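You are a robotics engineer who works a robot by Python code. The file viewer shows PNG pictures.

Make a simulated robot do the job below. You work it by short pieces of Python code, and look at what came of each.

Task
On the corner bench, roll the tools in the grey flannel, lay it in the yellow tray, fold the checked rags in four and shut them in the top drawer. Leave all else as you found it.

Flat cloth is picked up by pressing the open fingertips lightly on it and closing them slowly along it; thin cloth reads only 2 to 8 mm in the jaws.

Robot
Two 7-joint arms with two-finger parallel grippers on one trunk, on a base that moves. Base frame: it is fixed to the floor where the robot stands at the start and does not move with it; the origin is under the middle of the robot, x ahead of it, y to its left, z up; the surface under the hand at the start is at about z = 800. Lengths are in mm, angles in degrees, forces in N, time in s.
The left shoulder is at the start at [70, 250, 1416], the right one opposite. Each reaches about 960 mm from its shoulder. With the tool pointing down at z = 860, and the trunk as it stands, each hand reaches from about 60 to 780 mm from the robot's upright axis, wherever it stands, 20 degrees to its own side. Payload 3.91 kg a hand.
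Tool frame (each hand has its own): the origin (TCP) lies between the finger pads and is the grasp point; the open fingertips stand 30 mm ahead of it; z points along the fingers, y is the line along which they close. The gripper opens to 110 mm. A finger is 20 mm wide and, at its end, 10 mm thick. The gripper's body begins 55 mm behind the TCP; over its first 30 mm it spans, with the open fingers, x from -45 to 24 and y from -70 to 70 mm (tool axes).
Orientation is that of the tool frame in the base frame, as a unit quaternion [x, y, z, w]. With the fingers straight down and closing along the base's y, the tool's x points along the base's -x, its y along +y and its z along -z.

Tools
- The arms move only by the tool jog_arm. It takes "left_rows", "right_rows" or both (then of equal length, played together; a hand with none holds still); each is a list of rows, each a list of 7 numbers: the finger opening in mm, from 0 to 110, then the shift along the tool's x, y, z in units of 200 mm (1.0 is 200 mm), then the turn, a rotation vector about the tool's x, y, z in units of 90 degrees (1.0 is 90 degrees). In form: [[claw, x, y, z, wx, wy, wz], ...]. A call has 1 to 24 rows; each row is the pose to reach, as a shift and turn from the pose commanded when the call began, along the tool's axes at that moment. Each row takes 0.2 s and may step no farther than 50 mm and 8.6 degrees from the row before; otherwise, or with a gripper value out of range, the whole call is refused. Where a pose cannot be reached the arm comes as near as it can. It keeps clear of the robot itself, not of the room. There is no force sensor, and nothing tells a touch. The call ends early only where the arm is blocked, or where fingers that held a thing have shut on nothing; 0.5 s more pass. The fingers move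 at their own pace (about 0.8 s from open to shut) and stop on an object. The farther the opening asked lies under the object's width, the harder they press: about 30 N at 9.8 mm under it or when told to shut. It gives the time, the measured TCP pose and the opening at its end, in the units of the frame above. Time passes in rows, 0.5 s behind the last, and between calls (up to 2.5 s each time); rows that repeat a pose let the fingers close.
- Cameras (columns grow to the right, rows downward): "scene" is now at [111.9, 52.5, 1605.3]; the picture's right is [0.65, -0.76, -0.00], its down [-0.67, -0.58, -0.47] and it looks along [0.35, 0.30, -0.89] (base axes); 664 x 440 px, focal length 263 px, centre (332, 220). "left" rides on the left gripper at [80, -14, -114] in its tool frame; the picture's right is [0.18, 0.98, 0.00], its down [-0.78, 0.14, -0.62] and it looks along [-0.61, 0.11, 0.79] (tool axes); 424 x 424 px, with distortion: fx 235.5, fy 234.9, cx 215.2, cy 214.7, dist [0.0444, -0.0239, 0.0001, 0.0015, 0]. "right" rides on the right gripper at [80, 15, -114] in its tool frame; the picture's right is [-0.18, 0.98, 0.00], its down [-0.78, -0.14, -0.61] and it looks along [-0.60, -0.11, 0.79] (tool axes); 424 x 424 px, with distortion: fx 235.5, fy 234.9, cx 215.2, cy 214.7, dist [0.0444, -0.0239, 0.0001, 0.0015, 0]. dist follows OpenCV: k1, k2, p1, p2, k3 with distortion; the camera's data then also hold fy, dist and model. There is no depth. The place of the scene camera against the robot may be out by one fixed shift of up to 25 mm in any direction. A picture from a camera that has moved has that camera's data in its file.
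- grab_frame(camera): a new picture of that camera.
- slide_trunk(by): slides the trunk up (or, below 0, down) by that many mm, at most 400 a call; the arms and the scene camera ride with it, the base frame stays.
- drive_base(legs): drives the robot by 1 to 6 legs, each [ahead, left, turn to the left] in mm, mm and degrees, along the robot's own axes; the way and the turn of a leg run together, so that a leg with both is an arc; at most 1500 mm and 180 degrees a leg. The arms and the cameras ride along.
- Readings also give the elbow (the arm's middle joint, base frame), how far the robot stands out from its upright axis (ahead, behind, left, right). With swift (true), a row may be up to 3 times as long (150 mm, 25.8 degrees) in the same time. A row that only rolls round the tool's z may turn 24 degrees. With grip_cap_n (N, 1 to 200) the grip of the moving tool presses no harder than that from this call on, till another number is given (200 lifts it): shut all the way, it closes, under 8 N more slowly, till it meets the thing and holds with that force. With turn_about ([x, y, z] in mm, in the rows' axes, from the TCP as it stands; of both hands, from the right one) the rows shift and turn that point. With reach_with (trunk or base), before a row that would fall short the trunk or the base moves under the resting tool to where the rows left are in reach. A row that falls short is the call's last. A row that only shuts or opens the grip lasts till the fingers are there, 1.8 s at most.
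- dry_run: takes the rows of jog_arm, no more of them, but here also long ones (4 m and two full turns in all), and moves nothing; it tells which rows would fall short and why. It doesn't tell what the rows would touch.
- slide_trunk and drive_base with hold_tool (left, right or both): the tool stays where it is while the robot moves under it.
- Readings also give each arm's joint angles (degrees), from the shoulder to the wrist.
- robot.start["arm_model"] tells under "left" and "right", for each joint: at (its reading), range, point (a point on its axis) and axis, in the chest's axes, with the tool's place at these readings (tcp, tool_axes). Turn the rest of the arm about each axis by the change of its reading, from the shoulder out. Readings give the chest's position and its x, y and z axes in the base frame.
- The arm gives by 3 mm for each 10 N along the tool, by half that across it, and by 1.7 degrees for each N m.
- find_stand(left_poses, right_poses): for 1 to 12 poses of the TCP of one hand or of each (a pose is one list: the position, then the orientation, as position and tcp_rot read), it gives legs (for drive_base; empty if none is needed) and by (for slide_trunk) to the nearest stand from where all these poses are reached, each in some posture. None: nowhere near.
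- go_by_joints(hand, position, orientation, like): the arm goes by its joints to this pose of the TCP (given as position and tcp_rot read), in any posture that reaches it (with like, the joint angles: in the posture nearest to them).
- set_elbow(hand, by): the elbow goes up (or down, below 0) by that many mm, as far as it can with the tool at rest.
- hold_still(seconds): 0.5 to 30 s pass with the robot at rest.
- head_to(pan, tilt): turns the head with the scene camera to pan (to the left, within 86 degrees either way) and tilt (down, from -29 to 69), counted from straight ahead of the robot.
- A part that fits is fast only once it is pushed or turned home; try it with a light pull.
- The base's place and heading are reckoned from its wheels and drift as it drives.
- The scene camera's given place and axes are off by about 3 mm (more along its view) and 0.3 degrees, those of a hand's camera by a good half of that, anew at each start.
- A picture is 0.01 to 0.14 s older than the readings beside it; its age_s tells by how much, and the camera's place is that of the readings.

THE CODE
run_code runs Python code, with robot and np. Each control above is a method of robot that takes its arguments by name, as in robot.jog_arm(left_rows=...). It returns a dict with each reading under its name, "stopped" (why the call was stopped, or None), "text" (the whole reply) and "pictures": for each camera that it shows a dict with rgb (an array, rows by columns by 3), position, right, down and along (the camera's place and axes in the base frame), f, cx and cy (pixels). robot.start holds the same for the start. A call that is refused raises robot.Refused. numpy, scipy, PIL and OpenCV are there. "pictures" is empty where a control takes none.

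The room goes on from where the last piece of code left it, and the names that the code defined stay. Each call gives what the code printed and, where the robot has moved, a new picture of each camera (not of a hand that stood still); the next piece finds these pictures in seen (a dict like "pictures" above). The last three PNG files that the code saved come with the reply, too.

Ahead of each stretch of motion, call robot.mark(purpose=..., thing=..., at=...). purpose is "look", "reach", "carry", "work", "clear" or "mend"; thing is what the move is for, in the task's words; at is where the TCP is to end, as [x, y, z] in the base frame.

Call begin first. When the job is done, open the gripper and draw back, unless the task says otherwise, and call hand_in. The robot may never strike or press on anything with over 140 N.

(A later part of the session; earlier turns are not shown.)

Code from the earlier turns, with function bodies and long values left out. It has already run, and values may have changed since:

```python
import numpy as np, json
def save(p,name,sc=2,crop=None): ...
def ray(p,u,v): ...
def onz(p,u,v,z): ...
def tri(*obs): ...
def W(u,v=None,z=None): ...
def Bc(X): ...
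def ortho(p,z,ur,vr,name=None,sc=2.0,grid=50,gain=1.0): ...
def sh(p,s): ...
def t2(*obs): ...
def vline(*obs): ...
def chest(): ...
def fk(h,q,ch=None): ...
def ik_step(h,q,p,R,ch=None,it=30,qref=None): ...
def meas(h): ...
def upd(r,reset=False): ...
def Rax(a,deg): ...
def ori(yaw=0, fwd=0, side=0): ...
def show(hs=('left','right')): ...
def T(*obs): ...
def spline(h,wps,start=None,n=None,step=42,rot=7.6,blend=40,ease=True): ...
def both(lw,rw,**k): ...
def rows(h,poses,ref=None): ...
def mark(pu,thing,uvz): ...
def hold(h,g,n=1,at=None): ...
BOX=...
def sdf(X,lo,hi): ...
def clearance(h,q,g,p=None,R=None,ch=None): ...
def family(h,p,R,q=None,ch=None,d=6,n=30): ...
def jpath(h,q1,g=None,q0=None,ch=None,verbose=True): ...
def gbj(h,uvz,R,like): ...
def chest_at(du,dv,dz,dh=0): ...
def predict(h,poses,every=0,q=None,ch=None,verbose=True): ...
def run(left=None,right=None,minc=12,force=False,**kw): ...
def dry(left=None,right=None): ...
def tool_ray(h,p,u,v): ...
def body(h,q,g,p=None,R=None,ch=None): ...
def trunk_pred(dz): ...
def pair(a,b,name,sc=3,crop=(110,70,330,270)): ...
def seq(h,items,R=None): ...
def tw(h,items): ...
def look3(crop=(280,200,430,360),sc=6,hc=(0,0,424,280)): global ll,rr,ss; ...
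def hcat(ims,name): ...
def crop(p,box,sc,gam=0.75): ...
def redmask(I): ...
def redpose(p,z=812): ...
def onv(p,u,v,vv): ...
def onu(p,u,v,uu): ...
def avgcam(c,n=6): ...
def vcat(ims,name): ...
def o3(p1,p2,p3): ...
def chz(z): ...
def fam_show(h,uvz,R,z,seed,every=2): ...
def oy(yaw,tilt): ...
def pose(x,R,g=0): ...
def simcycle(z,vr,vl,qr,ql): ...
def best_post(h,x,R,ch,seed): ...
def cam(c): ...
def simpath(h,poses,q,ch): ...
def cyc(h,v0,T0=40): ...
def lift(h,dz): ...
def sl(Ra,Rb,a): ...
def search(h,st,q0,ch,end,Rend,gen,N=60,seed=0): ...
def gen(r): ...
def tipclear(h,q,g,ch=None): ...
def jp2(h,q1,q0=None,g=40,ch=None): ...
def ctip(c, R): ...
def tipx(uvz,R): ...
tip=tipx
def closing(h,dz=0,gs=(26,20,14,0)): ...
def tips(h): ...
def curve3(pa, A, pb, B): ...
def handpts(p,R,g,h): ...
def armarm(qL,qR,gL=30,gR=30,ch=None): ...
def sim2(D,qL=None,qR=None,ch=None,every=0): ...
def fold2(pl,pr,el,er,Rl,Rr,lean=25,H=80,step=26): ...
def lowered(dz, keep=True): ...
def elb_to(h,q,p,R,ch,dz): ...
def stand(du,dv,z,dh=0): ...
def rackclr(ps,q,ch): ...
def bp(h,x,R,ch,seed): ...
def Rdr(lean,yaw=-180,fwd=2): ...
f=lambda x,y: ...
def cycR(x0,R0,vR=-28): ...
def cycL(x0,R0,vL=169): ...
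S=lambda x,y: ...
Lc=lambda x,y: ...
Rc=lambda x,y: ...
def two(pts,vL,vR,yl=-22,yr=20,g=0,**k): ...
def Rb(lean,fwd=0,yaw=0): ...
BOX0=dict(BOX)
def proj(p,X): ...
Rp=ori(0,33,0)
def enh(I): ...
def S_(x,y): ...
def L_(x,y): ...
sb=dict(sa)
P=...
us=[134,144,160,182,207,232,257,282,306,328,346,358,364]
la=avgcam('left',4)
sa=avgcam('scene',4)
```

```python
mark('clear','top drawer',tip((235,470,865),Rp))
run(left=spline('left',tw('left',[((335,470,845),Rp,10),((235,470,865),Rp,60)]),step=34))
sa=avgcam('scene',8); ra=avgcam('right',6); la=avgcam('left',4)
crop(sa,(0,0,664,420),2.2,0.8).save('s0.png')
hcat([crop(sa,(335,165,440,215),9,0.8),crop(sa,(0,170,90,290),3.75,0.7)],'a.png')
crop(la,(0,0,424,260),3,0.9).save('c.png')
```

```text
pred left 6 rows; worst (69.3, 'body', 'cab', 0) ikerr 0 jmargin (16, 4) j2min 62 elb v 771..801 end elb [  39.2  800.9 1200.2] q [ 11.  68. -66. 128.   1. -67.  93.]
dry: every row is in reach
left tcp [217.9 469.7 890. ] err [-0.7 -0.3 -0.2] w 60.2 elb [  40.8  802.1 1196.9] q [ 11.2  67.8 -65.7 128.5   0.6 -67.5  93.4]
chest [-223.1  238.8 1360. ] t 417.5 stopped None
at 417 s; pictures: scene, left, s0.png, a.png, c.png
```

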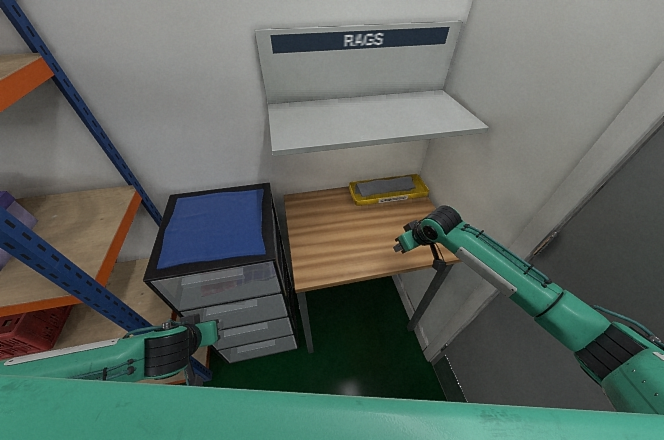

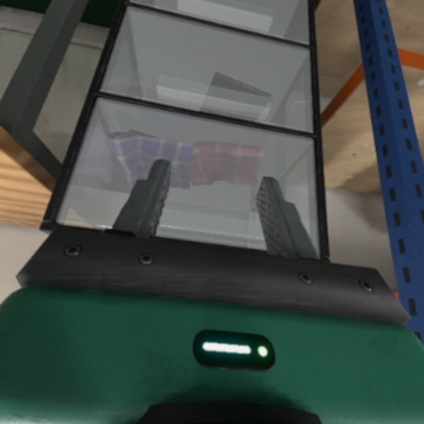

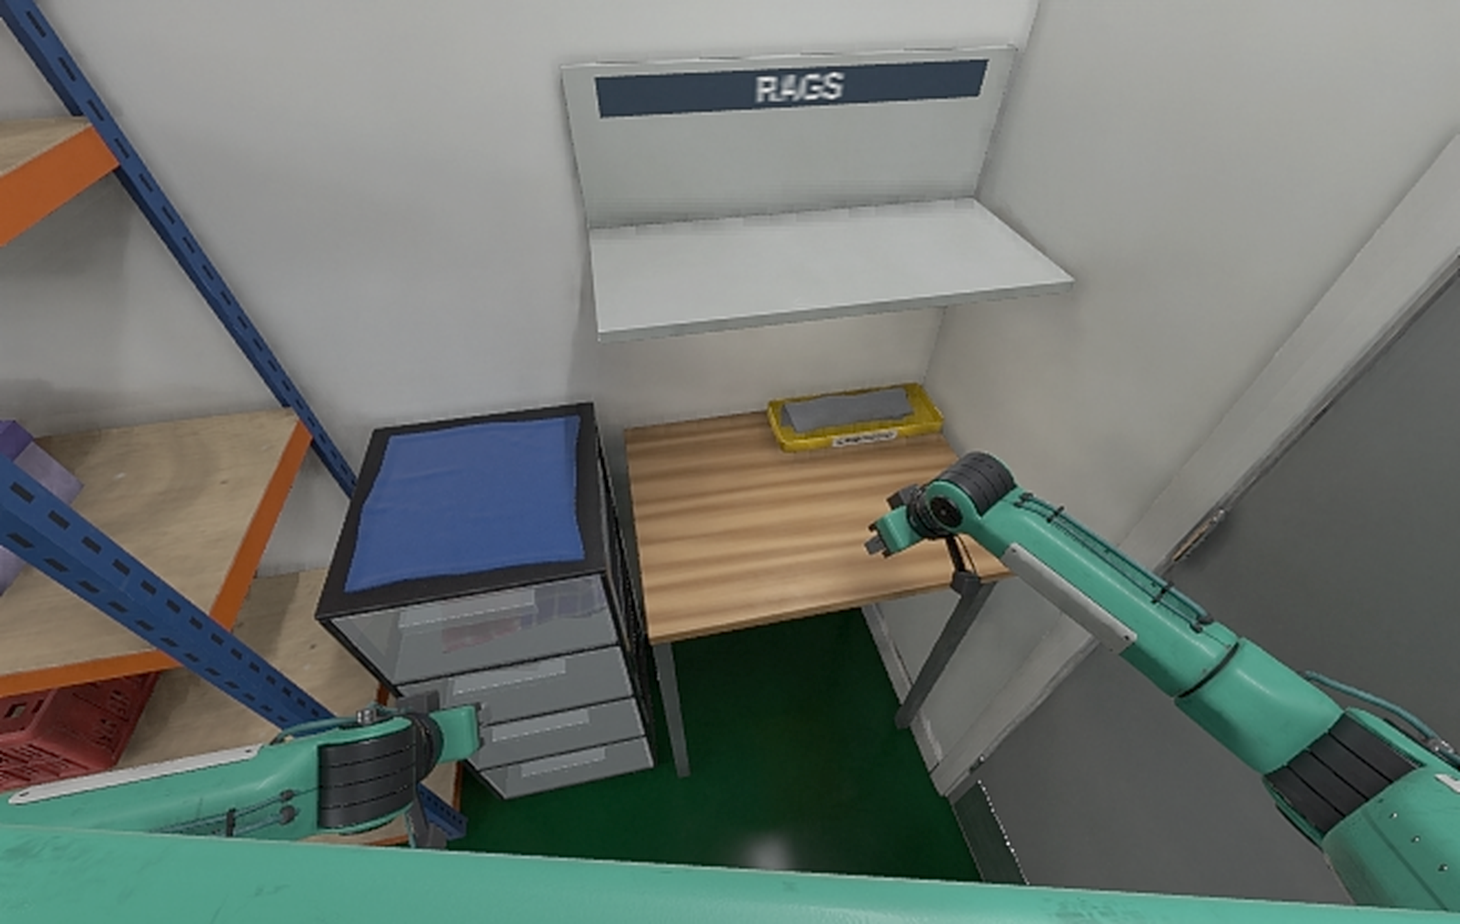

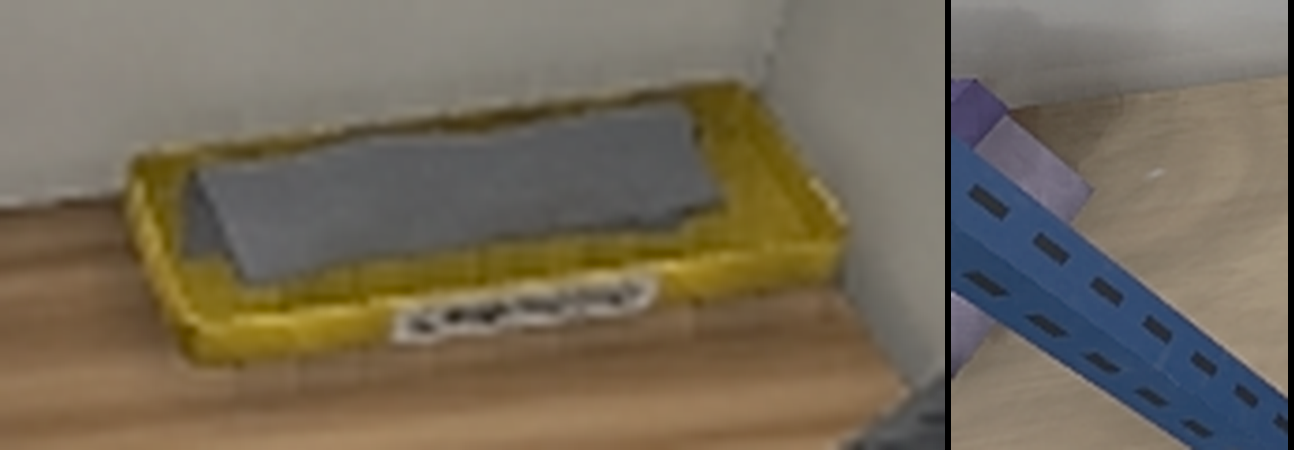

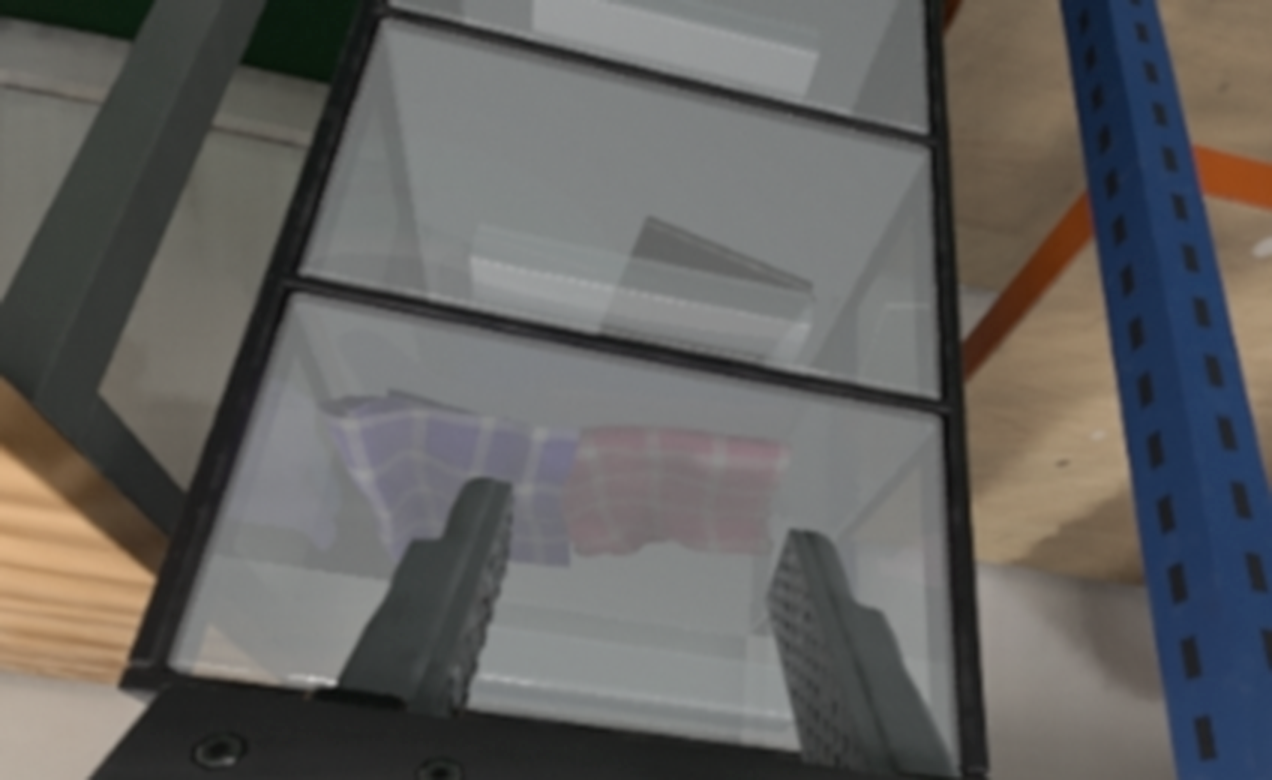

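Request:
hand_in()

```text
Handed in.
```

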